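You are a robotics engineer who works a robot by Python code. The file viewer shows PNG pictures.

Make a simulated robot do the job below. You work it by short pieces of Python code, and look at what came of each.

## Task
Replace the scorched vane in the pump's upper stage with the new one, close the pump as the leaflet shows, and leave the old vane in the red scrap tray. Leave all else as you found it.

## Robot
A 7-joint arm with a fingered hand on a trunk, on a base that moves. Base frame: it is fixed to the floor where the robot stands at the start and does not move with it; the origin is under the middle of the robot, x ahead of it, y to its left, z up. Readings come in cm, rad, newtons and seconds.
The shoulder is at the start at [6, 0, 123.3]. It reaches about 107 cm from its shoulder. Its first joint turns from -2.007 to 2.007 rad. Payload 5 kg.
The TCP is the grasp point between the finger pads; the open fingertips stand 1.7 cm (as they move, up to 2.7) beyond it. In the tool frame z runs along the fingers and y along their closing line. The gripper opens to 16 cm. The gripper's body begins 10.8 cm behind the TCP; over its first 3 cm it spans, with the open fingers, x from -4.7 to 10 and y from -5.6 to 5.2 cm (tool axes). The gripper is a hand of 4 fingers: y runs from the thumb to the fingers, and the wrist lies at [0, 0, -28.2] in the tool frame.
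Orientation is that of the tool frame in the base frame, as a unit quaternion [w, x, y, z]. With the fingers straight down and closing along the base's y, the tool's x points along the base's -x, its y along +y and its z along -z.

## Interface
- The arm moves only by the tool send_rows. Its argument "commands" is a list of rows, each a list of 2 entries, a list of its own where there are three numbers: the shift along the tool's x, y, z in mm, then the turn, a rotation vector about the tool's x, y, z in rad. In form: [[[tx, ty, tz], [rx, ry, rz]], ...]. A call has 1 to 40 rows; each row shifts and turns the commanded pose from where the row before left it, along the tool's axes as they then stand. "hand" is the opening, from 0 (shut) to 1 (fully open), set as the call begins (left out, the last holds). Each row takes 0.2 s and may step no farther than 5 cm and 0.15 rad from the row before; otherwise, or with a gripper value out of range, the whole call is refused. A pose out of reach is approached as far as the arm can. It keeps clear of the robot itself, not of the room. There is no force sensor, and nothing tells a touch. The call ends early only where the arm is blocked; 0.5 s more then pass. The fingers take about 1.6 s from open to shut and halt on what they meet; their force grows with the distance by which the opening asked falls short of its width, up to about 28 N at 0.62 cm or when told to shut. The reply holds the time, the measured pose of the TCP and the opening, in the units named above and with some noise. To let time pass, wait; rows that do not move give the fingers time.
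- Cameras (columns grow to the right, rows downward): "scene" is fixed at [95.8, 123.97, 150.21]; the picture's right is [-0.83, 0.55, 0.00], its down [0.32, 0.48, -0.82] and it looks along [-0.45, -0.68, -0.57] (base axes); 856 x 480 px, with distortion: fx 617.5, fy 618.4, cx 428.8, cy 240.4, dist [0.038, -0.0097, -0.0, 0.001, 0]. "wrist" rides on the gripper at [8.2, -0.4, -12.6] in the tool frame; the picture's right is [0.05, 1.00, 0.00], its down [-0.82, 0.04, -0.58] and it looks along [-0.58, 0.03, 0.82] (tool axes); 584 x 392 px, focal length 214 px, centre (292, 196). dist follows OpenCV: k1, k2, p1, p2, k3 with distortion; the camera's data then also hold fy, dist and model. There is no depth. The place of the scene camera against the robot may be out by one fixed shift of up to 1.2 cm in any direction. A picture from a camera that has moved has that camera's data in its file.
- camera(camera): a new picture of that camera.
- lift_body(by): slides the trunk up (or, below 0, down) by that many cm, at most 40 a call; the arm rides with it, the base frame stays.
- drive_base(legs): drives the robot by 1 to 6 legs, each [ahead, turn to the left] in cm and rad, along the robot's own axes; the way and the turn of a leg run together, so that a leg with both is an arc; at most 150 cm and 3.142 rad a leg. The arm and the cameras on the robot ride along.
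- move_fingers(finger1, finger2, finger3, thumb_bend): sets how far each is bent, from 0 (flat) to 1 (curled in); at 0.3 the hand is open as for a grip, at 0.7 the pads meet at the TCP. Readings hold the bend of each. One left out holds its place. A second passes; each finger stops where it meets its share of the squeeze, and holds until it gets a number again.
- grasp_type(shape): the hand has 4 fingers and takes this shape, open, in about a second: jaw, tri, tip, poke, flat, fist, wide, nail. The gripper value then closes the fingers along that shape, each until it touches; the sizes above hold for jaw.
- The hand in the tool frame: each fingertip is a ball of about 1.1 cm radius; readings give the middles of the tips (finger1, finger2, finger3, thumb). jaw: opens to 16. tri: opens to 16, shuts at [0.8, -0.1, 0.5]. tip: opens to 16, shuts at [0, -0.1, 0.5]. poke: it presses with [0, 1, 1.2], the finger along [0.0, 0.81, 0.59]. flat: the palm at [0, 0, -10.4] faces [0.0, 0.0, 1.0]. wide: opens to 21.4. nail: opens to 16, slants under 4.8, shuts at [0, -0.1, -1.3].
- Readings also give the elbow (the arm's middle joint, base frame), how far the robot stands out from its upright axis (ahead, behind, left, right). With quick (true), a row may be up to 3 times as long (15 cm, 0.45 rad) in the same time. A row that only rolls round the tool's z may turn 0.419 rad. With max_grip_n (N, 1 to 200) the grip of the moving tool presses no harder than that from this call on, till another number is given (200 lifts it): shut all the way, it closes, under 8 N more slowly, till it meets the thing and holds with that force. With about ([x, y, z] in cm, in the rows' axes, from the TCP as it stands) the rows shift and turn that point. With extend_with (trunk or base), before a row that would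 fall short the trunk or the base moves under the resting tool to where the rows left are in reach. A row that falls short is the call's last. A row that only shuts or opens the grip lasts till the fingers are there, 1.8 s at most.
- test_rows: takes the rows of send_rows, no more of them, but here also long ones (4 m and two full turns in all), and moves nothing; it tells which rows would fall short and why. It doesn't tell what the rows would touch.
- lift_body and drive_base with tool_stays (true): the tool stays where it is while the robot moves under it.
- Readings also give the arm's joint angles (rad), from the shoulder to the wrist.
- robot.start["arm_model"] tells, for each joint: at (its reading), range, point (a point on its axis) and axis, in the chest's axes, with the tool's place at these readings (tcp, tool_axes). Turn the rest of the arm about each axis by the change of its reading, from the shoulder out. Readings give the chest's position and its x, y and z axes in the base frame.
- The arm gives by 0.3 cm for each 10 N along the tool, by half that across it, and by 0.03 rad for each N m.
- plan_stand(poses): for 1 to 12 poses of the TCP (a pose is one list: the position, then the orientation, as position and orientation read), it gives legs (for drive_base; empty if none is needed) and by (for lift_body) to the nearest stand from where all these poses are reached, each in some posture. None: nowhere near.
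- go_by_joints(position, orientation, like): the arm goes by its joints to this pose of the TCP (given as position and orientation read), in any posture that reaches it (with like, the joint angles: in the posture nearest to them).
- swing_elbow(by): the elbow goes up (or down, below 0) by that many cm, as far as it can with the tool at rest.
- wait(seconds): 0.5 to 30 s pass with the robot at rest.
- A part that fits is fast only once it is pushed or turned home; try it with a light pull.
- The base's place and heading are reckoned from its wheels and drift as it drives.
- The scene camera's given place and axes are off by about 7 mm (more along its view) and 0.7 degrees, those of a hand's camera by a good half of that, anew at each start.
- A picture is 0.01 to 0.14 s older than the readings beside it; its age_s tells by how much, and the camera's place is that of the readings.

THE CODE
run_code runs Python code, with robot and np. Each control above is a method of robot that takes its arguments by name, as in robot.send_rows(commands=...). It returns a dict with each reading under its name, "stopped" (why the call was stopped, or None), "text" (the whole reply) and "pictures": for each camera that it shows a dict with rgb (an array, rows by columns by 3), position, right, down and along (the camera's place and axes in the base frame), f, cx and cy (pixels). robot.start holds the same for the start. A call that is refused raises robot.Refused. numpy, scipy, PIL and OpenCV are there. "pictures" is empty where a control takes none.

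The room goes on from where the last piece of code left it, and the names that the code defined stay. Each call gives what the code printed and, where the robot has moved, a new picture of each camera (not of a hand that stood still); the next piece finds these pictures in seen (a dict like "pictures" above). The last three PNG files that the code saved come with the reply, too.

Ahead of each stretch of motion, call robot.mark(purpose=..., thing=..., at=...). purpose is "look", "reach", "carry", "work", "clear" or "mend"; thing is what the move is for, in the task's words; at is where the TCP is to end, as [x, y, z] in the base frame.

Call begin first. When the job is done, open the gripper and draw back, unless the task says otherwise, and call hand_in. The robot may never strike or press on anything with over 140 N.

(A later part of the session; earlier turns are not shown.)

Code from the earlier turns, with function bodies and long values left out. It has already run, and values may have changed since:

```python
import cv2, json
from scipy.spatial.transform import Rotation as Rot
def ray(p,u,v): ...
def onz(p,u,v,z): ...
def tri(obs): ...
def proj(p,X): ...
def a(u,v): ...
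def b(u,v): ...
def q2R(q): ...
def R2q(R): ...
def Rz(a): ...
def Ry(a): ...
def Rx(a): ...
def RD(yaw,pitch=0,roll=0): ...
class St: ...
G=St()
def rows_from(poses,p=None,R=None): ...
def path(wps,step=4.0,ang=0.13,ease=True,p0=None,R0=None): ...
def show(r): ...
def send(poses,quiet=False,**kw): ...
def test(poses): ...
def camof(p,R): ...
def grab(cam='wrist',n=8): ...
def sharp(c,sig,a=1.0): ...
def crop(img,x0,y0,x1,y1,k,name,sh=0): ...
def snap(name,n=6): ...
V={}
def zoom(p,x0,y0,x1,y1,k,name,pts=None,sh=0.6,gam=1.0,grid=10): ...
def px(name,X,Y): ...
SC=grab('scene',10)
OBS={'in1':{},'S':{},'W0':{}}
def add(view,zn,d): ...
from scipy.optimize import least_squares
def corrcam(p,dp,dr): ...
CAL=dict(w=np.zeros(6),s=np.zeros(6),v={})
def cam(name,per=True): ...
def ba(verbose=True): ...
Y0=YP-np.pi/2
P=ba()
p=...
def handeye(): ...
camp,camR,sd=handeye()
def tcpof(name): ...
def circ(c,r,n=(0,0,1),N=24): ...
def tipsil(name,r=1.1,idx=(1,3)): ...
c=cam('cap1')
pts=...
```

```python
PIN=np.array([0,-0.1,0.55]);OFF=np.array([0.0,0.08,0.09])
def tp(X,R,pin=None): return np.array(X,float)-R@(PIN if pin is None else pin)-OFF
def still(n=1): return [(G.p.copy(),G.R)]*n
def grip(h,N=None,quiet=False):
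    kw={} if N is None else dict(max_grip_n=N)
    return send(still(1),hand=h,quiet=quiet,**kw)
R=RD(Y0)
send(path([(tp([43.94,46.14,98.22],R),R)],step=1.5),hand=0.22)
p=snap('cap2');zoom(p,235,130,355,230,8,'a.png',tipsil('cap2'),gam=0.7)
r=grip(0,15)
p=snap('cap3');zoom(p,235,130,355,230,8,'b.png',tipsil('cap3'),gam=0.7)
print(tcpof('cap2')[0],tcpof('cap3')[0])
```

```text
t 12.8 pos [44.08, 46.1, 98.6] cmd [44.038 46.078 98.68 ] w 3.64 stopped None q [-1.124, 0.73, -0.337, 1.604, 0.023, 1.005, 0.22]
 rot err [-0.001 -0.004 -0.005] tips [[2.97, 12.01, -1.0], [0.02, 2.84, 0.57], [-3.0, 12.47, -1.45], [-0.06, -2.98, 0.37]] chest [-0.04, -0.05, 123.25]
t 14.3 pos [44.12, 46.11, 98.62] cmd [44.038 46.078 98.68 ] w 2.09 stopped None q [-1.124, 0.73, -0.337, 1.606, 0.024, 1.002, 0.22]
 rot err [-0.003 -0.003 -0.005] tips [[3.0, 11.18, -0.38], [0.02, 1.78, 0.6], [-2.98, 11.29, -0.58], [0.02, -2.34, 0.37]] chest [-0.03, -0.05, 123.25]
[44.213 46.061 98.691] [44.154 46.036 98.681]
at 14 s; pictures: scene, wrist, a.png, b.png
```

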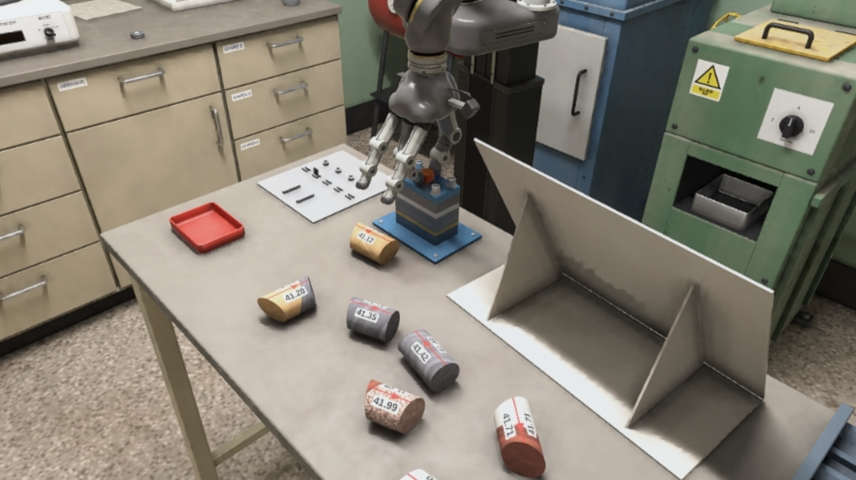

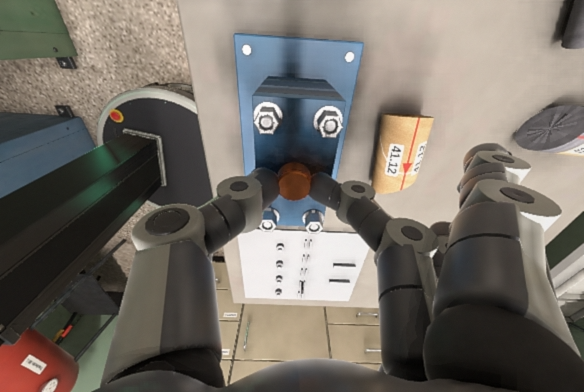

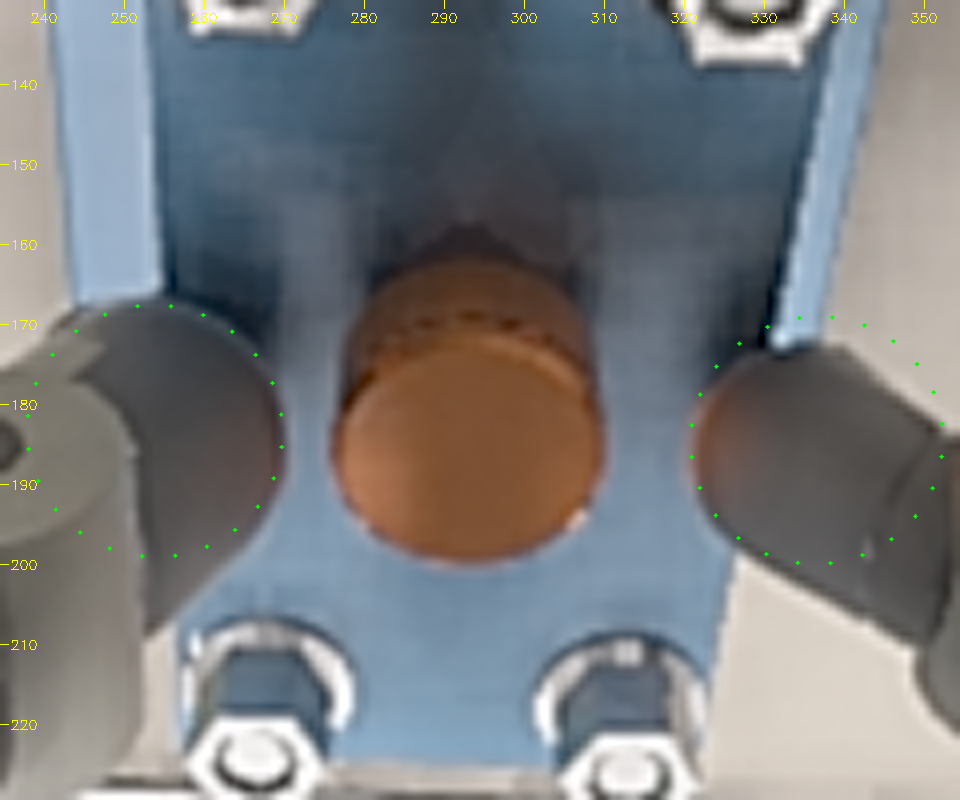

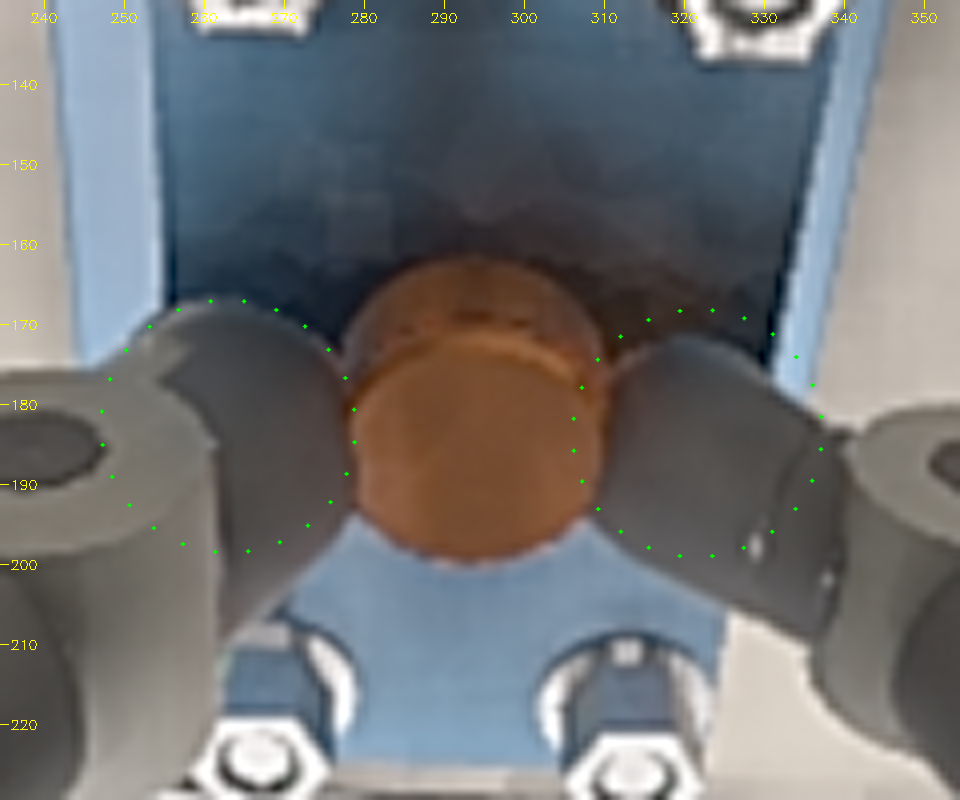

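```python
robot.mark(purpose='work',thing='orange cap',at=[44.04,46.08,100.5])
def up(dz,step=0.3,**kw):
    n=max(1,int(np.ceil(abs(dz)/step-1e-6)));p0=G.p.copy()
    return send([(p0+[0,0,dz*(i+1)/n],G.R) for i in range(n)],**kw)
CAPGRIP=(G.p.copy(),G.R.copy())
up(0.7,0.2)
p=snap('cap4');zoom(p,235,130,355,230,8,'b.png',gam=0.7)
S1=grab('scene',6);zoom(S1,380,130,480,220,9,'a.png')
```

```text
t 15.4 pos [43.98, 46.16, 99.5] cmd [44.038 46.078 99.38 ] w 2.09 stopped None q [-1.127, 0.717, -0.34, 1.602, 0.014, 1.019, 0.22]
 rot err [-0.003 -0.003 -0.005] tips [[2.96, 9.49, 0.39], [0.02, 1.78, 0.6], [-3.04, 9.49, 0.31], [0.02, -2.34, 0.37]] chest [-0.05, -0.05, 123.25]
at 15 s; pictures: scene, wrist, b.png, a.png
```

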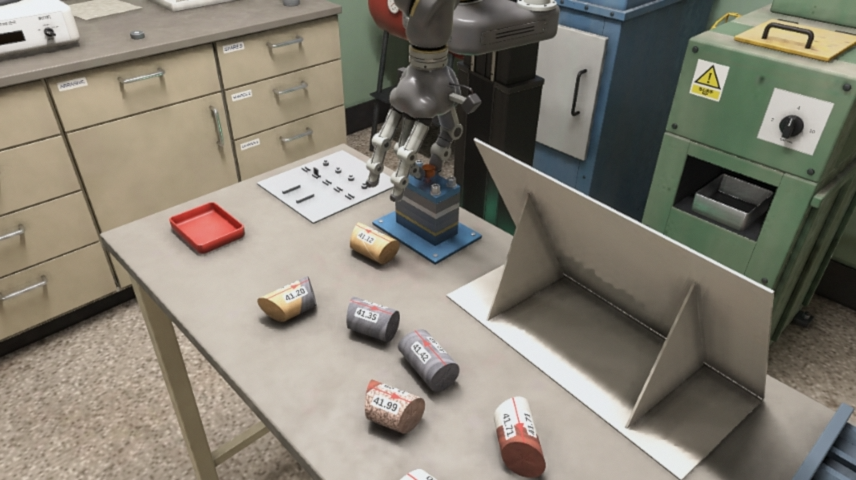

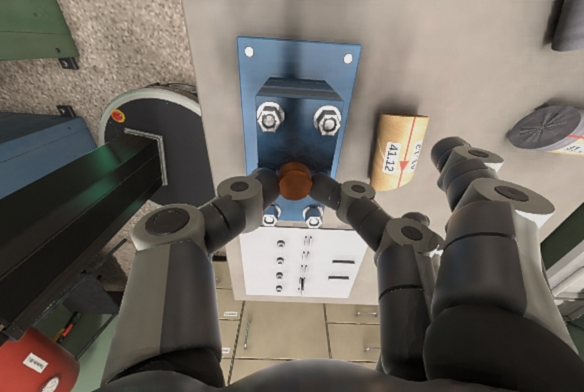

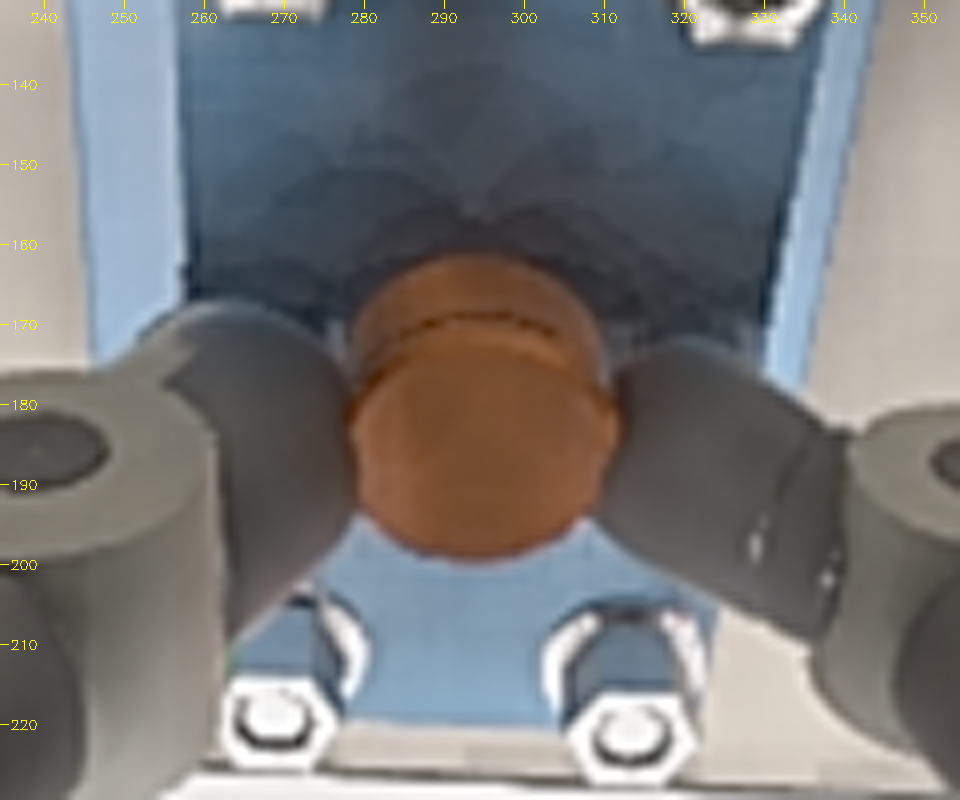

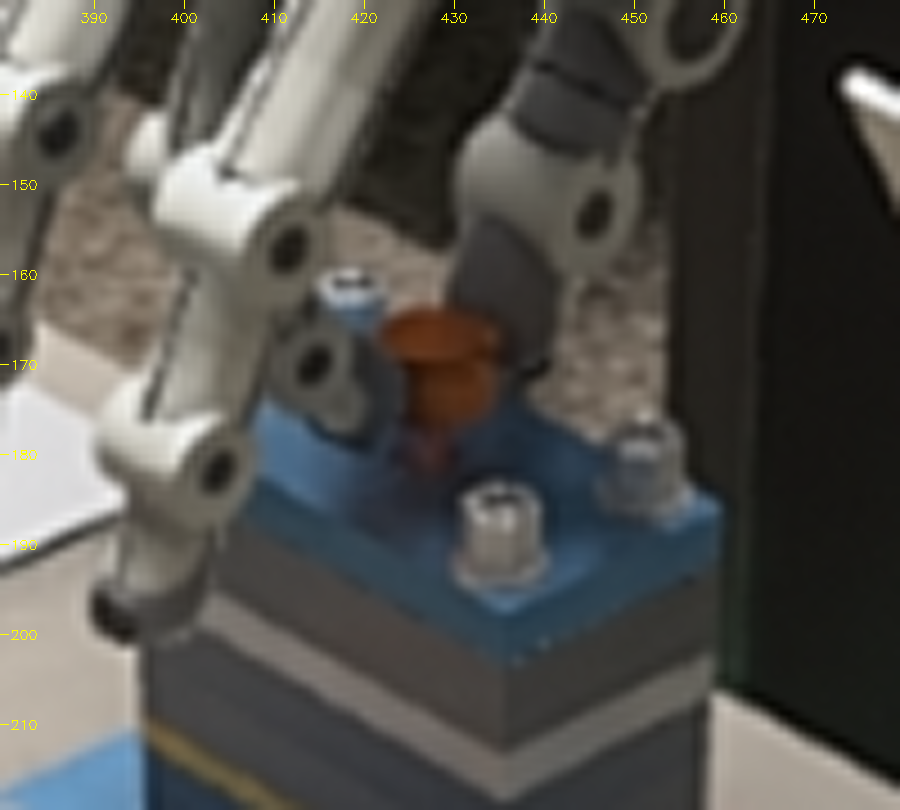

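```python
EX=np.array([np.cos(0.18),np.sin(0.18),0]);EY=np.array([-np.sin(0.18),np.cos(0.18),0]);M0=np.array([42.5,9.4,0])
def mat(ex,ey,z): return M0+ex*EX+ey*EY+[0,0,z]
R=G.R
Xc=mat(16.5,18.2,89.6)
robot.mark(purpose='carry',thing='orange cap',at=[float(x) for x in tp(mat(16.5,18.2,87.7),R)])
pl=path([(G.p+[0,0,1.6],R)],step=0.8)
pl+=path([(G.p+[1.5,-3,3.3],R),(tp(Xc,R)+[-2.5,2.5,10],R),(tp(Xc,R),R)],step=3.5,p0=pl[-1][0])
send(pl)
p=snap('capm');zoom(p,200,110,420,300,6,'b.png',gam=1.0)
S1=grab('scene',6);zoom(S1,240,140,480,270,5,'a.png');print(G.last['bend'])
```

```text
t 18.1 pos [55.7, 30.28, 90.13] cmd [55.573 30.198 90.06 ] w 2.09 stopped None q [-0.766, 0.841, -0.297, 1.663, 0.143, 0.805, -0.105]
 rot err [ 0.003  0.    -0.001] tips [[2.96, 9.49, 0.39], [0.02, 1.78, 0.6], [-3.04, 9.49, 0.31], [0.02, -2.34, 0.37]] chest [-0.03, -0.05, 123.23]
[0.27, 0.67, 0.27, 0.64]
at 18 s; pictures: scene, wrist, b.png, a.png
```

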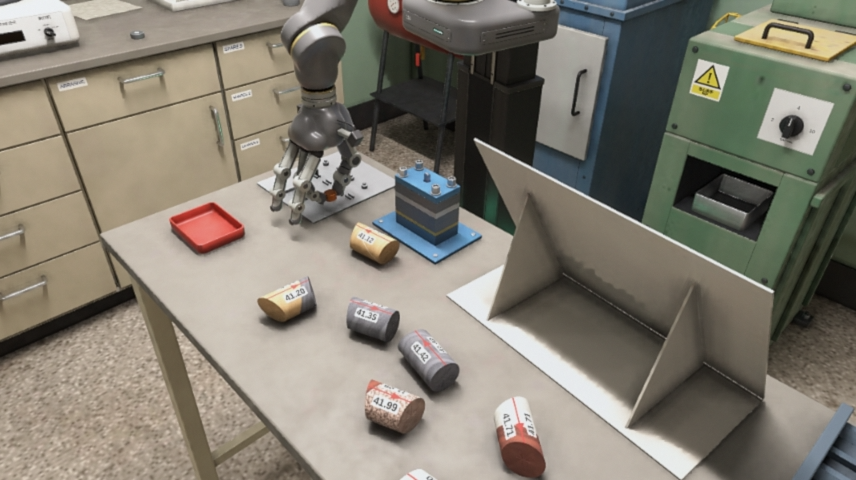

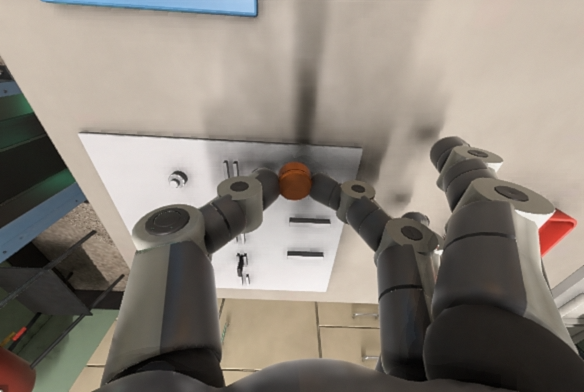

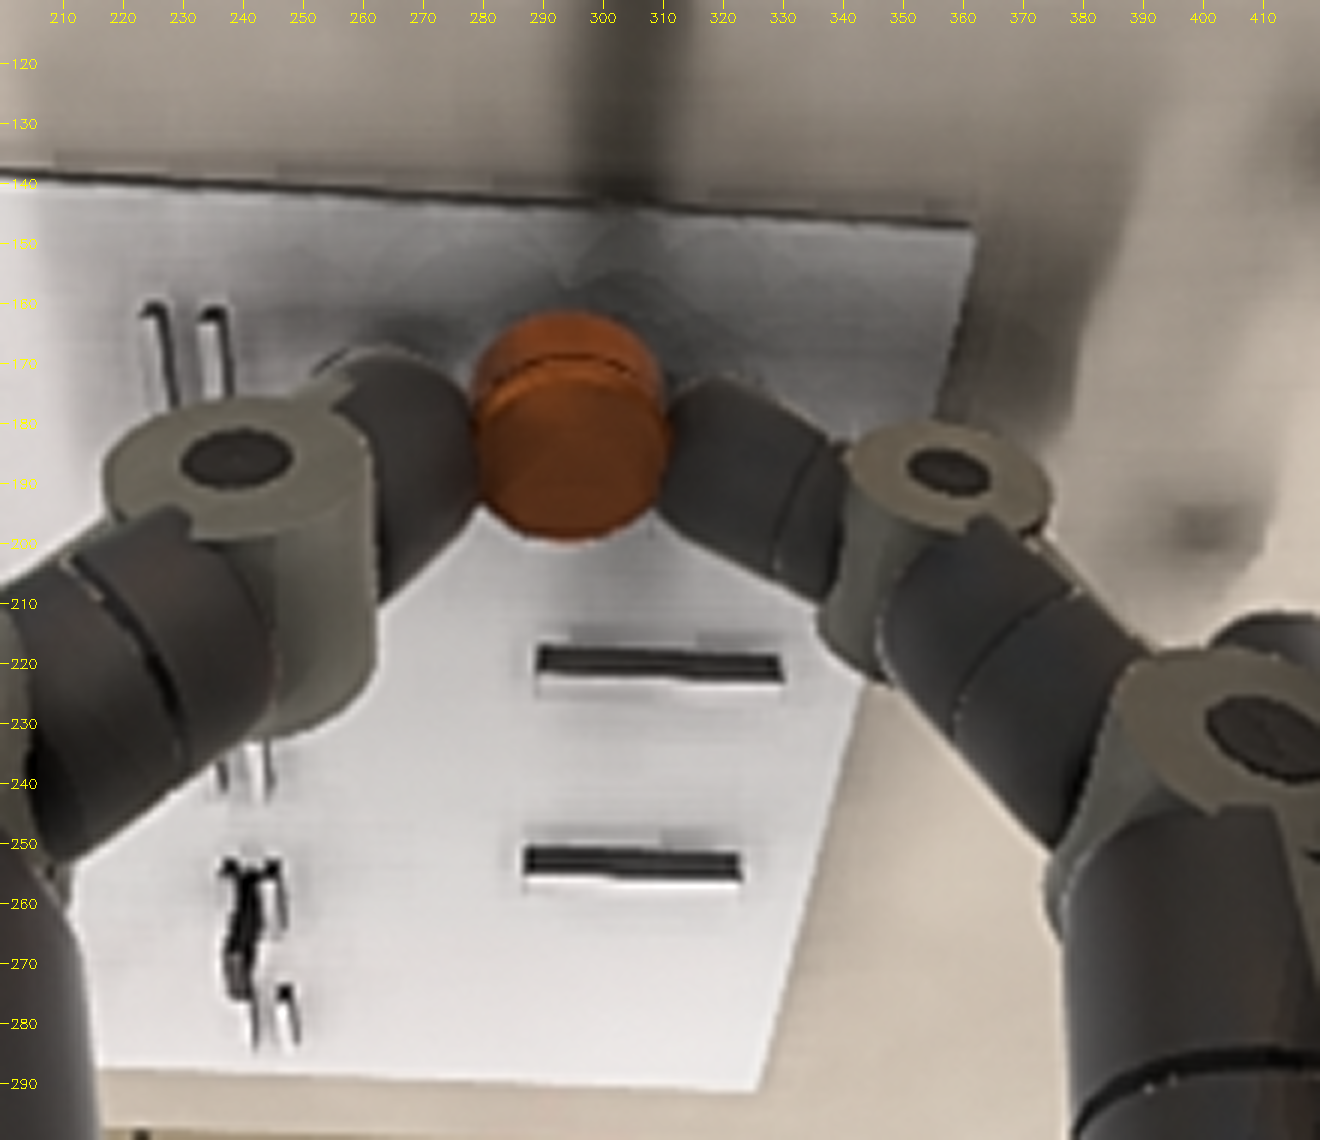

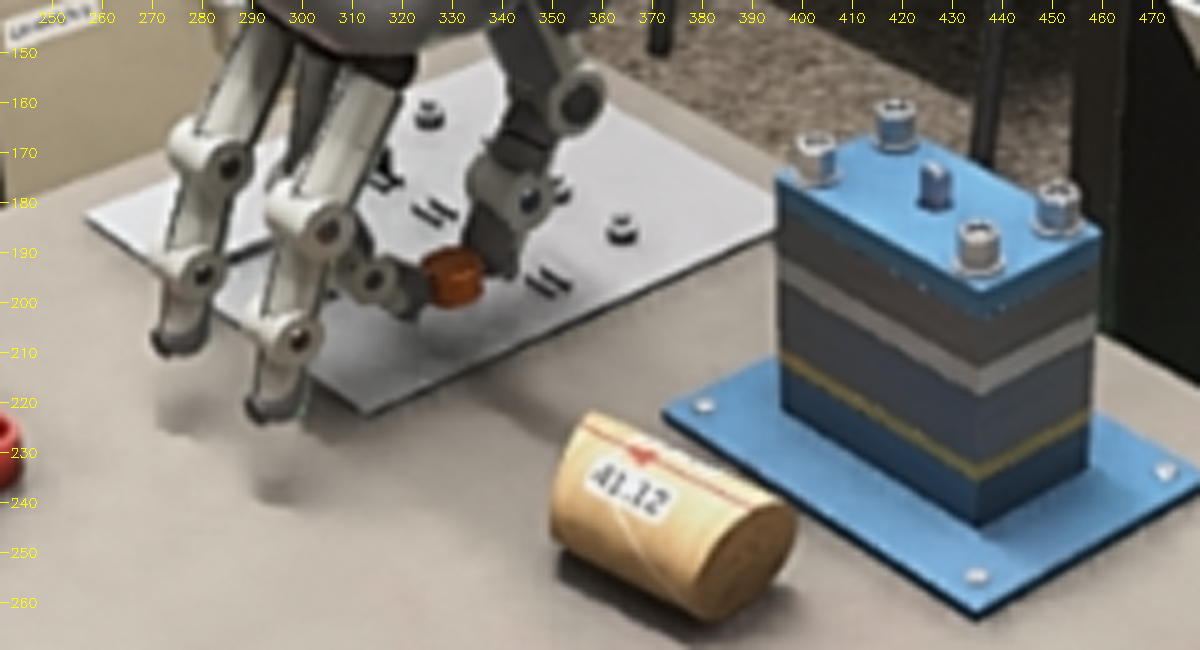

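```python
add('capm','b.png',dict(mFL=(976,232),mFR=(757,1092)))
zoom(p,70,120,260,200,7,'a.png')
zoom(p,30,0,270,30,5,'b.png')
zoom(SC,295,150,380,210,14,'c.png')
```

```text
at 18 s; pictures: a.png, b.png, c.png
```

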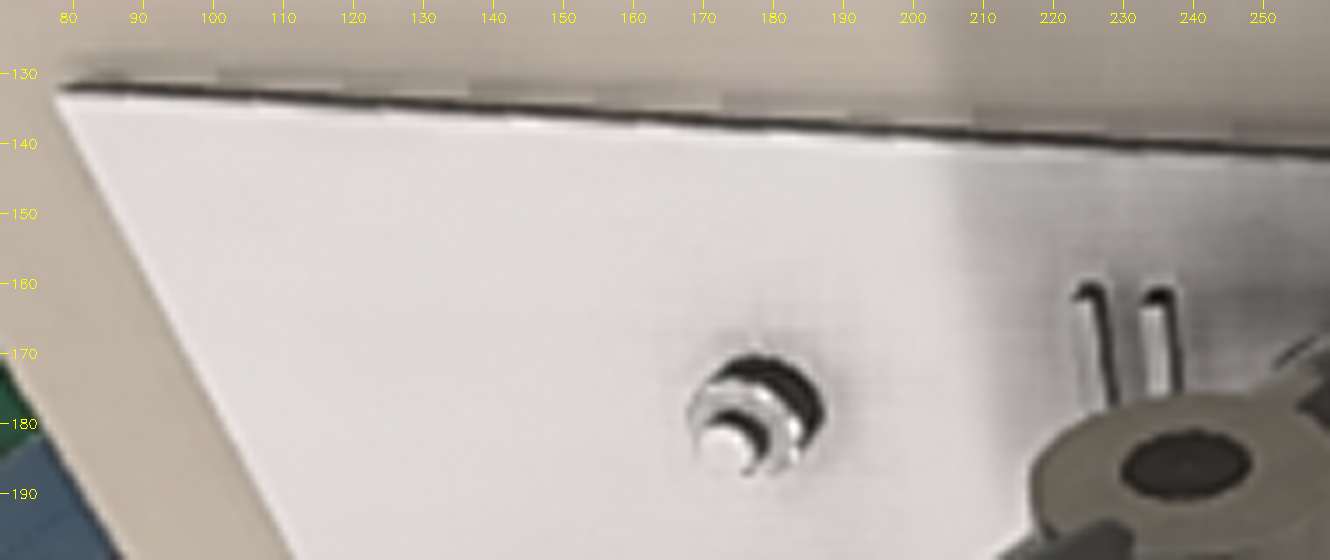

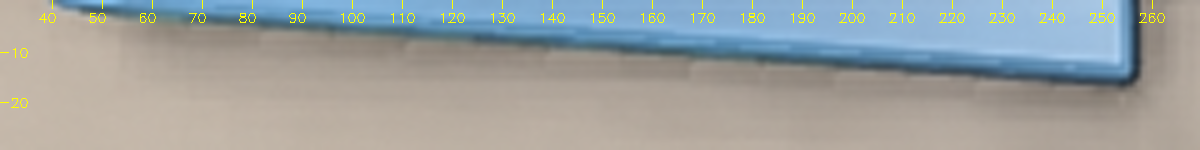

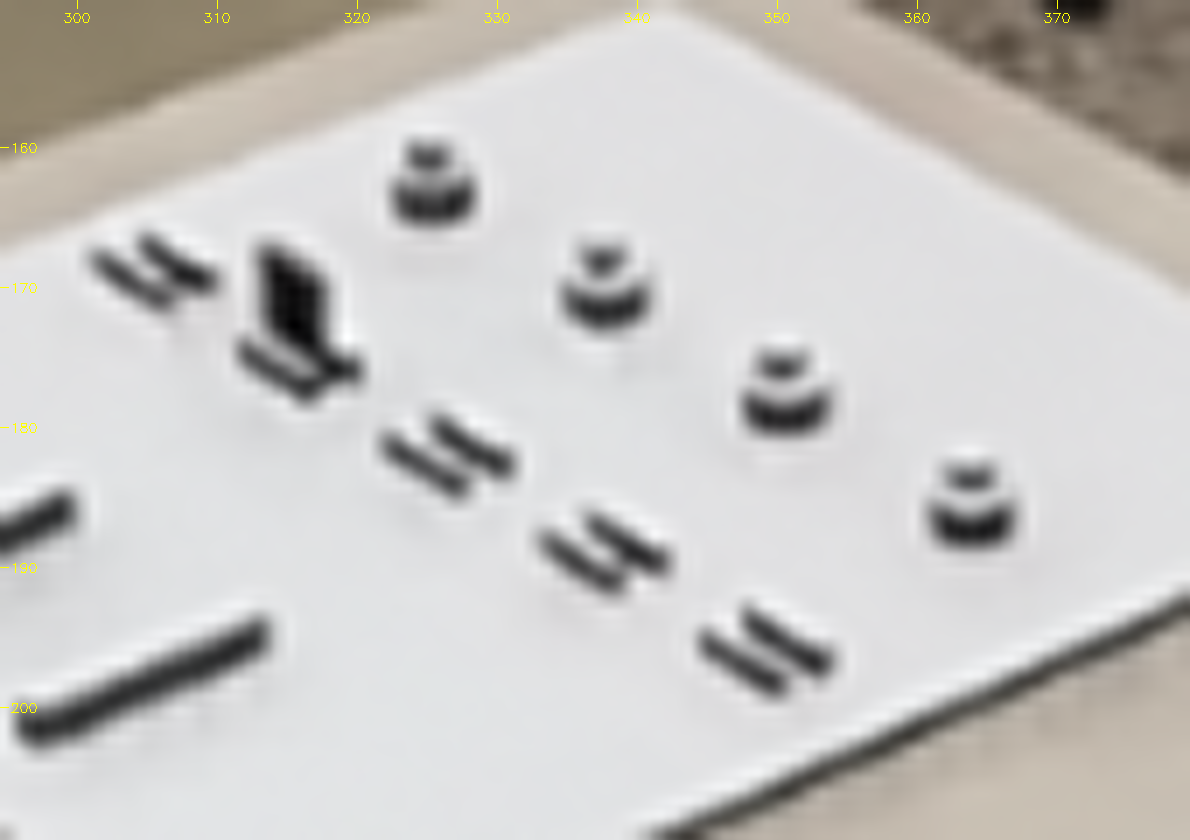

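```python
add('capm','a.png',dict(mNL=(53,96),peg4=(727,451)))
add('S','c.png',dict(peg4=(970,455),mNR=(672,3)))
P=ba(False)
for n in ('mNR','mNL','mFR','mFL','peg4','cap','cNL','cFL','nNL','nFL','nNR','nFR'): print(n,P[n],{v:(proj(cam(v),P[n])-OBS[v][n]).round(1).tolist() for v in OBS if n in OBS[v]})
c=cam('capm');t,R=tcpof('capm')
# cap in hand
for zc,rr in ((0.0,1.2),):
    X=t+R@np.array([0,-0.2,zc])
print('tcp',t)
def tool_cam():
    c=dict(position=camp,right=camR[:,0],down=camR[:,1],along=camR[:,2],f=214.2,cx=292.,cy=196.)
    return corrcam(c,CAL['w'][:3],CAL['w'][3:])
tc=tool_cam()
for z in (-0.2,0,0.2): print(z,onz(tc,294.3,172,z),onz(tc,293.7,199.7,z))
for z in (1.0,1.3,1.6): print(z,onz(tc,294.5,161.2,z))
```

```text
w [-0.177  0.144  0.159  0.003 -0.005  0.   ] +- [0.067 0.19  0.239 0.002 0.002 0.002] 
s [ 0.394 -0.072 -0.202 -0.005  0.002 -0.013] cost 26.003670431241353
mNR [42.522  9.456 86.684] {'in1': [-0.1, -0.1], 'S': [-0.1, 0.1], 'W0': [0.1, -0.0], 'cap1': [0.3, 0.1]}
mNL [39.015 28.942 86.654] {'in1': [-0.4, 0.1], 'W0': [0.1, -0.1], 'capm': [0.1, -0.2]}
mFR [63.923 13.331 86.742] {'S': [-0.1, 0.1], 'W0': [0.1, 0.2], 'cap1': [-0.2, 0.1], 'capm': [-0.1, -0.0]}
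mFL [60.387 32.848 86.766] {'in1': [0.1, 0.2], 'S': [-0.2, 0.0], 'capm': [-0.1, -0.0]}
peg4 [46.53  27.089 88.212] {'S': [0.0, -0.0], 'capm': [0.0, 0.0]}
cap [43.947 46.106 98.786] {'in1': [0.1, 0.1], 'S': [-0.0, 0.2], 'cap1': [-0.1, 0.1]}
cNL [40.19  50.702 96.978] {'in1': [0.1, -0.1], 'S': [-0.1, -0.1], 'cap1': [0.0, -0.0]}
cFL [45.85  51.766 97.   ] {'in1': [-0.3, 0.1], 'S': [-0.0, -0.1], 'cap1': [-0.0, -0.2]}
nNL [41.355 49.78  98.453] {'in1': [0.2, 0.2], 'S': [0.0, 0.3], 'cap1': [-0.1, 0.1]}
nFL [45.074 50.439 98.461] {'in1': [0.2, -0.0], 'S': [0.1, 0.1], 'cap1': [0.0, 0.2]}
nNR [42.811 41.764 98.468] {'in1': [-0.2, 0.1], 'S': [0.2, -0.0], 'cap1': [0.0, -0.1]}
nFR [46.539 42.416 98.412] {'in1': [-0.1, 0.1], 'S': [0.2, 0.1], 'cap1': [0.0, 0.0]}
tcp [55.781 30.248 90.197]
-0.2 [ 1.262 -0.256 -0.2  ] [-0.951 -0.174 -0.2  ]
0 [ 1.152 -0.249  0.   ] [-1.097 -0.165  0.   ]
0.2 [ 1.043 -0.241  0.2  ] [-1.242 -0.157  0.2  ]
1.0 [ 1.446 -0.246  1.   ]
1.3 [ 1.301 -0.236  1.3  ]
1.6 [ 1.156 -0.225  1.6  ]
at 18 s; pictures: none, as the robot has not moved
```

```python
up(-1.72,0.45)
p=snap('capd');print(tcpof('capd')[0])
CAPSET=(G.p.copy(),G.R.copy())
robot.mark(purpose='clear',thing='orange cap',at=[float(x) for x in G.p+[0,0,4]])
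grip(0.21)
p=snap('capd2');zoom(p,235,130,355,230,8,'b.png',gam=0.8)
```

```text
t 19.1 pos [55.53, 30.31, 88.4] cmd [55.573 30.198 88.34 ] w 2.09 stopped None q [-0.759, 0.871, -0.284, 1.66, 0.161, 0.77, -0.098]
 rot err [ 0.003  0.    -0.001] tips [[2.96, 9.49, 0.39], [0.02, 1.78, 0.6], [-3.04, 9.49, 0.31], [0.02, -2.34, 0.37]] chest [-0.02, -0.04, 123.22]
[55.567 30.179 88.471]
t 20.6 pos [55.53, 30.31, 88.44] cmd [55.573 30.198 88.34 ] w 3.41 stopped None q [-0.759, 0.871, -0.284, 1.662, 0.161, 0.77, -0.098]
 rot err [ 0.001  0.002 -0.001] tips [[3.05, 12.15, -1.27], [0.04, 2.7, 0.67], [-3.02, 12.27, -1.38], [-0.04, -2.94, 0.36]] chest [-0.03, -0.05, 123.22]
at 21 s; pictures: scene, wrist, b.png
```

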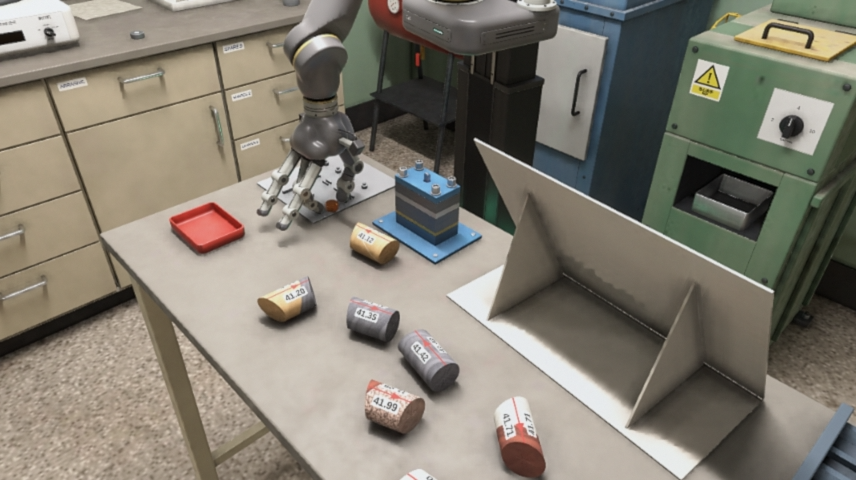

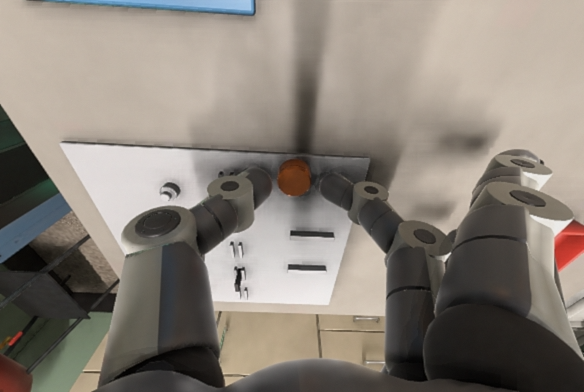

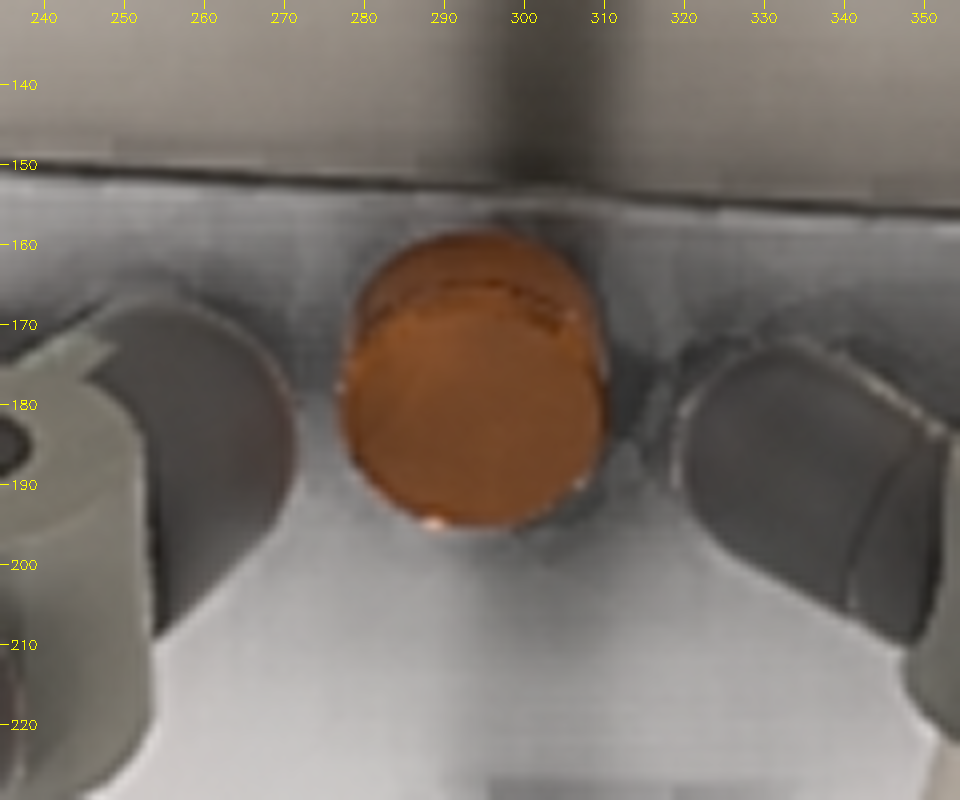

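```python
import time
from scipy.ndimage import map_coordinates, gaussian_filter1d
PM=dict(cx=43.945,cy=46.10,yaw=0.18,ztop=96.99,a=2.88,b=5.24,zpl=86.93,A=5.92,B=8.4,zb=87.1,sa=1.89,sb=4.075)
def pump(x,y,z,m=None):
    m=m or PM;c,s_=np.cos(m['yaw']),np.sin(m['yaw']);return np.array([m['cx']+c*x-s_*y,m['cy']+s_*x+c*y,z])
def topump(X,m=None):
    m=m or PM;c,s_=np.cos(m['yaw']),np.sin(m['yaw']);d=np.array(X)-[m['cx'],m['cy'],0];return np.array([c*d[0]+s_*d[1],-s_*d[0]+c*d[1],d[2]])
def projN(c,X):
    X=np.asarray(X,float)-c['position'];w=X@c['along']
    return np.c_[c['cx']+c['f']*(X@c['right'])/w,c['cy']+c['f']*(X@c['down'])/w]
def rectify(c,z,x0,x1,y0,y1,res=0.01,frame=None,gam=0.8,zfun=None):
    # picture of the plane at height z; columns along -y (as seen from the robot), rows along -x
    frame=frame or pump
    xs=np.arange(x1,x0,-res);ys=np.arange(y1,y0,-res)
    o=frame(0,0,z);ex=frame(1,0,z)-o;ey=frame(0,1,z)-o
    X=o+xs[:,None,None]*ex+ys[None,:,None]*ey
    uv=projN(c,X.reshape(-1,3)).reshape(len(xs),len(ys),2).astype(np.float32)
    im=cv2.remap(c['rgbf'],uv[...,0],uv[...,1],cv2.INTER_CUBIC)
    return (255*(np.clip(im,0,255)/255)**gam).astype(np.uint8)
def hits_box(o,X,lo,hi):
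    d=X-o;d=np.where(np.abs(d)<1e-9,1e-9,d);t0=(lo-o)/d;t1=(hi-o)/d
    tn=np.minimum(t0,t1).max(1);tf=np.maximum(t0,t1).min(1)
    return (tn<tf)&(tn<0.999)&(tf>0)
def pump_samples(m,top=None):
    top=m['ztop'] if top is None else top
    a,b,A,B=m['a'],m['b'],m['A'],m['B'];E=[]
    for sx in(-1,1):
        E+=[((sx*a,-b,top),(sx*a,b,top),26),((-a,sx*b,top),(a,sx*b,top),16)]
        E+=[((sx*A,-B,m['zpl']),(sx*A,B,m['zpl']),26),((-A,sx*B,m['zpl']),(A,sx*B,m['zpl']),20)]
        E+=[((sx*a,-b,m['zb']),(sx*a,b,m['zb']),16),((-a,sx*b,m['zb']),(a,sx*b,m['zb']),10)]
        for sy in(-1,1): E.append(((sx*a,sy*b,m['zb']),(sx*a,sy*b,top),12))
    X=[];T=[];I=[]
    for i,(p0,p1,n) in enumerate(E):
        p0=np.array(p0);p1=np.array(p1)
        for t in np.linspace(0.06,0.94,n): X.append(p0+t*(p1-p0));T.append((p1-p0)/np.linalg.norm(p1-p0));I.append(i)
    return np.array(X),np.array(T),np.array(I)
def fingermask(name,uv,extra=18):
    r=V[name]['r'];tc=tool_cam();ft=np.array(r['fingertips']);q=projN(tc,ft)
    u,v=uv.T
    bad=(u<4)|(u>579)|(v<4)|(v>345)
    bad|=(u<q[3,0]+21)&(v>q[3,1]-22)
    bad|=(u>q[1,0]-19)&(v>q[1,1]-20)
    bad|=(u>q[0,0]-25)&(v>q[0,1]-25)
    if r['gripper_width']<3.2: bad|=(np.abs(u-295)<24)&(v>q[1,1]-30)&(v<q[1,1]+20)
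    return bad
def findedges(img,uv,nr,rng=2.5,thr=5):
    ss=np.arange(-rng-1,rng+1.01,0.1);tg=np.c_[-nr[:,1],nr[:,0]]
    prof=0
    for dt in(-1,0,1):
        Q=uv[:,None,:]+ss[None,:,None]*nr[:,None,:]+dt*tg[:,None,:]
        prof=prof+np.stack([map_coordinates(img[...,k],[Q[...,1],Q[...,0]],order=3,mode='nearest',prefilter=False) for k in range(3)],-1)/3
    g=np.linalg.norm(np.gradient(prof,0.1,axis=1),axis=2)/np.sqrt(3)
    w=np.exp(-0.5*(ss/(rng*0.9))**2)
    pk=(g[:,1:-1]>=g[:,:-2])&(g[:,1:-1]>=g[:,2:]);sc_=np.where(pk,(g*w)[:,1:-1],0)
    i=sc_.argmax(1)+1;gi=g[np.arange(len(g)),i]
    return ss[i],(gi>thr)&(np.abs(ss[i])<rng)&(sc_.max(1)>0)
def Rp(m=None): return Rz((m or PM)['yaw'])
def toW(X,m=None): m=m or PM; return X@Rp(m).T+[m['cx'],m['cy'],0]
def measure(name,c,m,top=None,rng=2.5,skip=None):
    X,T,I=pump_samples(m,top);o=topump(c['position'],m);tt=m['ztop'] if top is None else top
    vis=~hits_box(o,X,np.array([-m['a']+.02,-m['b']+.02,80]),np.array([m['a']-.02,m['b']-.02,tt-.02]))
    for sx in(-1,1):
        for sy in(-1,1):
            cc=np.array([sx*m['sa'],sy*m['sb'],0]);vis&=~hits_box(o,X+(X-o)*0.002,cc+[-.9,-.9,tt+0.02],cc+[.9,.9,m['ztop']+1.7])
    Xw=toW(X,m);uv=projN(c,Xw);d=projN(c,toW(X+T*0.01,m))-uv;d/=np.linalg.norm(d,axis=1)[:,None];nr=np.c_[-d[:,1],d[:,0]]
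    vis&=((Xw-c['position'])@c['along']>3)&~fingermask(name,uv)
    if skip is not None: vis&=~skip(X,I,uv)
    idx=np.where(vis)[0]
    off,ok=findedges(V[name]['rgbf'],uv[idx],nr[idx],rng)
    return idx[ok],(uv[idx]+off[:,None]*nr[idx])[ok],nr[idx][ok]
def fitview(name,top=None,skip=None,sp=0.12,sr=0.002,verbose=True):
    c0=cam(name,False);x=np.zeros(6);X,T,I=pump_samples(PM,top);Xw=toW(X)
    def cc(x):  # turn about the TCP, not about the lens
        return corrcam(c0,x[:3]-np.cross(x[3:],[0,0,15.]),x[3:])
    for rng in(3.5,2.2,1.3):
        idx,q,nr=measure(name,cc(x),PM,top,rng,skip)
        f=lambda x:np.r_[((projN(cc(x),Xw[idx])-q)*nr).sum(1)/0.45,x[:3]/sp,x[3:]/sr]
        sol=least_squares(f,x,loss='cauchy',f_scale=1.0,x_scale=[.1]*3+[.002]*3);x=sol.x
    CAL['v'][name]=np.r_[x[:3]-np.cross(x[3:],[0,0,15.]),x[3:]];V[name]['e']=q
    t,R=pose(name);sd=np.sqrt(np.diag(np.linalg.inv(sol.jac.T@sol.jac)))
    if verbose: print(name,'n',len(idx),'rms',np.sqrt(np.median((sol.fun[:-6]*.45)**2)).round(2),'tcp(pump)',topump(t),'-cmd',t-V[name]['cp'],'-read',t-V[name]['r']['position'],'sd',sd[:3])
    return t,R
def pose(name):
    c=cam(name);tc=tool_cam()
    R=np.c_[c['right'],c['down'],c['along']]@np.c_[tc['right'],tc['down'],tc['along']].T
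    return c['position']-R@tc['position'],R
for n in('in1','cap1','cap2','cap3','cap4'): fitview(n)
zoom(V['cap2'],225,20,375,240,5,'a.png',V['cap2']['e'])
zoom(V['in1'],232,95,356,205,8,'b.png',V['in1']['e'])
```

```text
in1 n 164 rms 0.19 tcp(pump) [ -7.816   0.217 108.588] -cmd [ 0.216 -0.086  0.088] -read [ 0.206 -0.116 -0.032] sd [0.048 0.035 0.056]
cap1 n 151 rms 0.37 tcp(pump) [ -0.189   0.12  103.131] -cmd [0.037 0.084 0.131] -read [ 0.107 -0.096  0.041] sd [0.019 0.021 0.042]
cap2 n 118 rms 0.29 tcp(pump) [ 0.3   -0.002 99.057] -cmd [0.202 0.073 0.377] -read [0.161 0.051 0.457] sd [0.027 0.02  0.036]
cap3 n 117 rms 0.25 tcp(pump) [ 0.271 -0.031 99.027] -cmd [0.179 0.04  0.347] -read [0.098 0.008 0.407] sd [0.022 0.018 0.036]
cap4 n 119 rms 0.25 tcp(pump) [ 0.193  0.116 99.859] -cmd [0.076 0.171 0.479] -read [0.134 0.089 0.359] sd [0.025 0.021 0.041]
at 21 s; pictures: a.png, b.png
```

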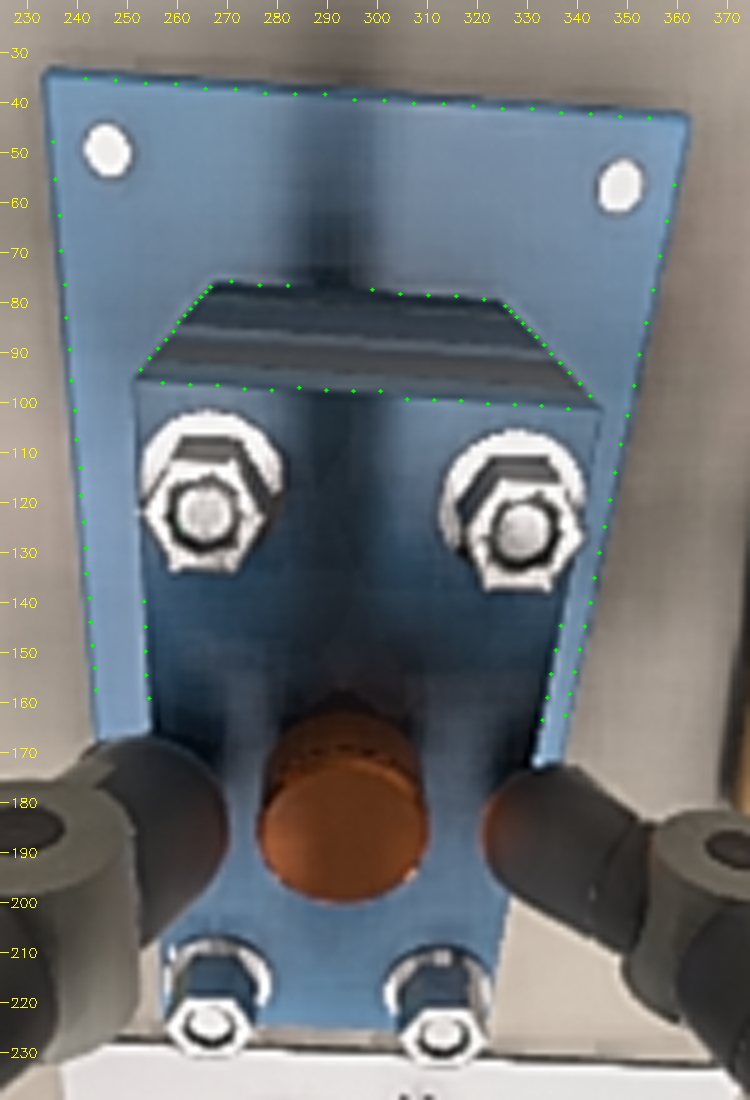

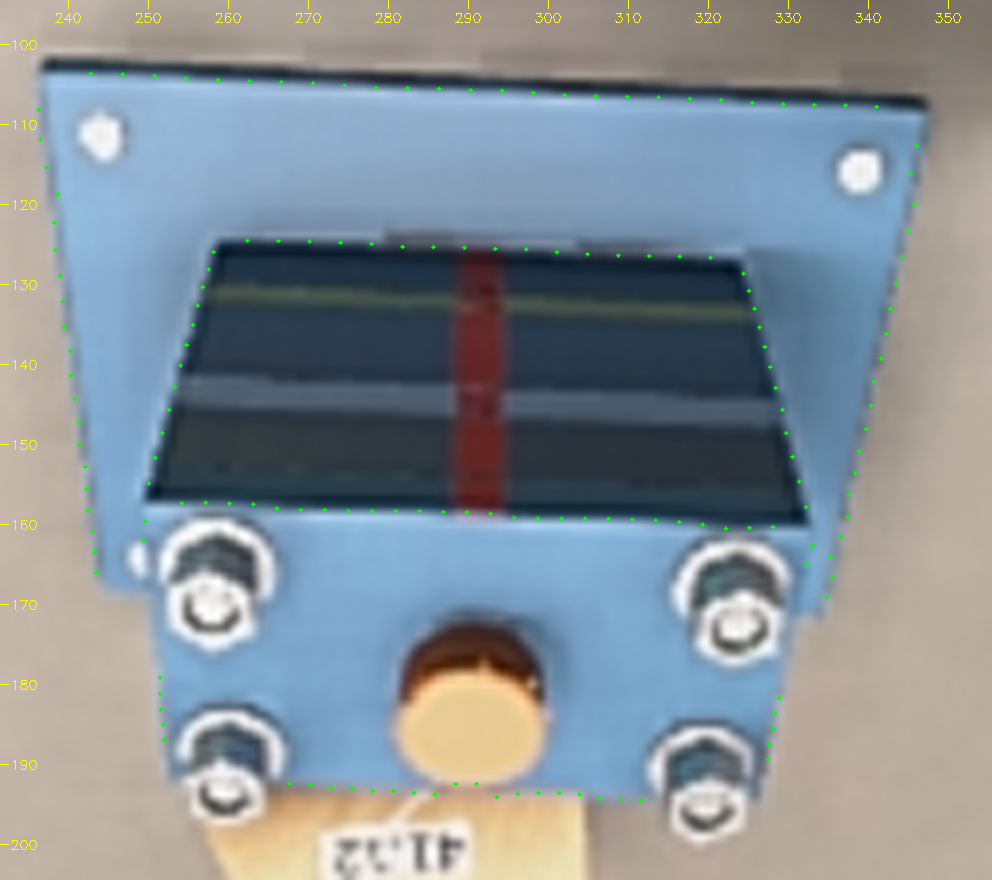

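```python
PK=['cx','cy','yaw','ztop','a','b','zpl','A','B','zb']
def prior(name):
    t,R=tcpof(name);r=V[name]['r']
    return (t+np.array(r['position']))/2, Rot.from_matrix(np.array([R,R,q2R(r['orientation'])])).mean().as_matrix()
def camfrom(t,R,tc):
    return dict(position=t+R@tc['position'],right=R@tc['right'],down=R@tc['down'],along=R@tc['along'],f=214.2,cx=292.,cy=196.)
POSE={}
def cam(name,per=True):
    if name=='S': return corrcam(SC,CAL['s'][:3],CAL['s'][3:])
    t,R=POSE[name] if (per and name in POSE) else prior(name)
    c=camfrom(t,R,tool_cam());c['rgbf']=V[name].get('rgbf');return c
def pose(name): return POSE.get(name) or prior(name)
def rv(x): return cv2.Rodrigues(np.asarray(x,float))[0]
def fitview(name,top=None,skip=None,sp=0.09,sr=0.0015,verbose=True):
    t0,R0=prior(name);tc=tool_cam();x=np.zeros(6);X,T,I=pump_samples(PM,top);Xw=toW(X)
    cc=lambda x:camfrom(t0+x[:3],rv(x[3:])@R0,tc)
    for rng in(3.5,2.2,1.3):
        idx,q,nr=measure(name,cc(x),PM,top,rng,skip)
        f=lambda x:np.r_[((projN(cc(x),Xw[idx])-q)*nr).sum(1)/0.5,x[:3]/sp,x[3:]/sr]
        sol=least_squares(f,x,loss='soft_l1',f_scale=0.7,x_scale=[.1]*3+[.002]*3);x=sol.x
    POSE[name]=(t0+x[:3],rv(x[3:])@R0);V[name]['e']=q;V[name]['top']=top;V[name]['skip']=skip
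    t,R=POSE[name];sd=np.sqrt(np.diag(np.linalg.inv(sol.jac.T@sol.jac)))
    if verbose: print(name,'n',len(idx),'med',np.sqrt(np.median((sol.fun[:-6]*.5)**2)).round(2),'tcp(pump)',topump(t),'-cmd',t-V[name]['cp'],'-prior',x[:3],'sd',sd[:3])
    return t,R
def joint(eviews,iters=2):
    global P
    pv=[v for v in OBS if v!='S'];views=list(dict.fromkeys(list(eviews)+pv));pr={v:prior(v) for v in views}
    names=[n for n in sorted({k for v in OBS.values() for k in v}) if sum(n in v for v in OBS.values())>1]
    X0=[tri([(cam(v),*OBS[v][n]) for v in OBS if n in OBS[v]])[0] for n in names]
    x=np.r_[CAL['w'],CAL['s'],[PM[k] for k in PK],np.ravel([np.r_[pose(v)[0]-pr[v][0],Rot.from_matrix(pose(v)[1]@pr[v][1].T).as_rotvec()] for v in views]),np.ravel(X0)]
    n0=12+len(PK)
    def unpack(x):
        CAL['w']=x[:6].copy();CAL['s']=x[6:12].copy();PM.update(zip(PK,x[12:n0]))
        for i,v in enumerate(views):
            d=x[n0+6*i:n0+6*i+6];POSE[v]=(pr[v][0]+d[:3],rv(d[3:])@pr[v][1])
        return dict(zip(names,x[n0+6*len(views):].reshape(-1,3)))
    for it in range(iters):
        unpack(x);ms={v:measure(v,cam(v),PM,V[v].get('top'),1.8 if it==0 else 1.2,V[v].get('skip')) for v in eviews}
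        def f(x):
            Pn=unpack(x);tc=tool_cam();res=[x[:3]/0.3,x[3:6]/0.006,x[6:9]/0.9,x[9:12]/0.012];smp={}
            for i,v in enumerate(views):
                d=x[n0+6*i:n0+6*i+6];res+=[d[:3]/0.06,d[3:]/0.0012]
                c=camfrom(*POSE[v],tc)
                if v in ms:
                    tp_=V[v].get('top')
                    if tp_ not in smp: smp[tp_]=toW(pump_samples(PM,tp_)[0])
                    idx,q,nr=ms[v];e=((projN(c,smp[tp_][idx])-q)*nr).sum(1)/0.6;res.append(e/np.sqrt(np.sqrt(1+(e/0.7)**2)))
                if v in OBS:
                    ns=[n for n in OBS[v] if n in Pn]
                    if ns: res.append(((projN(c,np.array([Pn[n] for n in ns]))-np.array([OBS[v][n] for n in ns]))/0.3).ravel())
            c=cam('S');res+=[(proj(c,Pn[n])-uv)/0.3 for n,uv in OBS['S'].items() if n in Pn]
            return np.concatenate(res)
        sol=least_squares(f,x,x_scale='jac',max_nfev=6);x=sol.x
    P=unpack(x);sd=np.sqrt(np.diag(np.linalg.inv(sol.jac.T@sol.jac)))
    print('w',CAL['w'],'+-',sd[:6],'cost',sol.cost);print({k:round(float(PM[k]),3) for k in PK})
    for v in views: print(v,topump(POSE[v][0]),'-prior',POSE[v][0]-pr[v][0],'-cmd',POSE[v][0]-V[v].get('cp',pr[v][0]))
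camp,camR,sd=handeye();print(camp,sd)
EV=['in1','cap1','cap2','cap3','cap4']
t_=time.time()
for n in EV: fitview(n,verbose=False)
joint(EV);print(time.time()-t_)
for n in ('nNL','nFL','nNR','nFR','cap','mNL','mFL','mFR','mNR'): print(n,topump(P[n]))
```

```text
[  8.103  -0.478 -12.506] [0.079 0.082 0.047]
w [-0.184  0.063  0.106  0.002 -0.004 -0.001] +- [0.059 0.178 0.226 0.001 0.001 0.002] cost 73.28096812148667
{'cx': 43.898, 'cy': 46.145, 'yaw': 0.179, 'ztop': 96.956, 'a': 2.884, 'b': 5.269, 'zpl': 86.819, 'A': 5.854, 'B': 8.356, 'zb': 87.032}
in1 [ -7.972   0.203 108.643] -prior [ 0.016 -0.025  0.041] -cmd [ 0.016 -0.073  0.143]
cap1 [ -0.228   0.121 103.037] -prior [ 0.013 -0.038 -0.024] -cmd [-0.048  0.124  0.037]
cap2 [ 0.234 -0.07  98.687] -prior [0.018 0.02  0.061] -cmd [0.102 0.04  0.007]
cap3 [ 0.194 -0.101 98.648] -prior [-0.006 -0.01   0.017] -cmd [ 0.068  0.002 -0.032]
cap4 [ 0.123  0.051 99.49 ] -prior [-0.029  0.016 -0.003] -cmd [-0.028  0.139  0.11 ]
W0 [  0.839 -47.309 112.729] -prior [-0.012  0.022  0.009] -cmd [-0.012  0.022  0.009]
capm [  8.811 -17.702  90.043] -prior [ 0.     0.011 -0.101] -cmd [ 0.143  0.095 -0.017]
17.42720675468445
nNL [-1.896  4.109 98.406]
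nFL [ 1.891  4.1   98.407]
nNR [-1.88  -4.059 98.424]
nFR [ 1.914 -4.075 98.365]
cap [ 0.011  0.025 98.739]
mNL [ -7.903 -16.035  86.57 ]
mFL [ 13.861 -15.961  86.692]
mFR [ 13.901 -35.834  86.688]
mNR [ -7.89  -35.89   86.634]
at 21 s; pictures: none, as the robot has not moved
```

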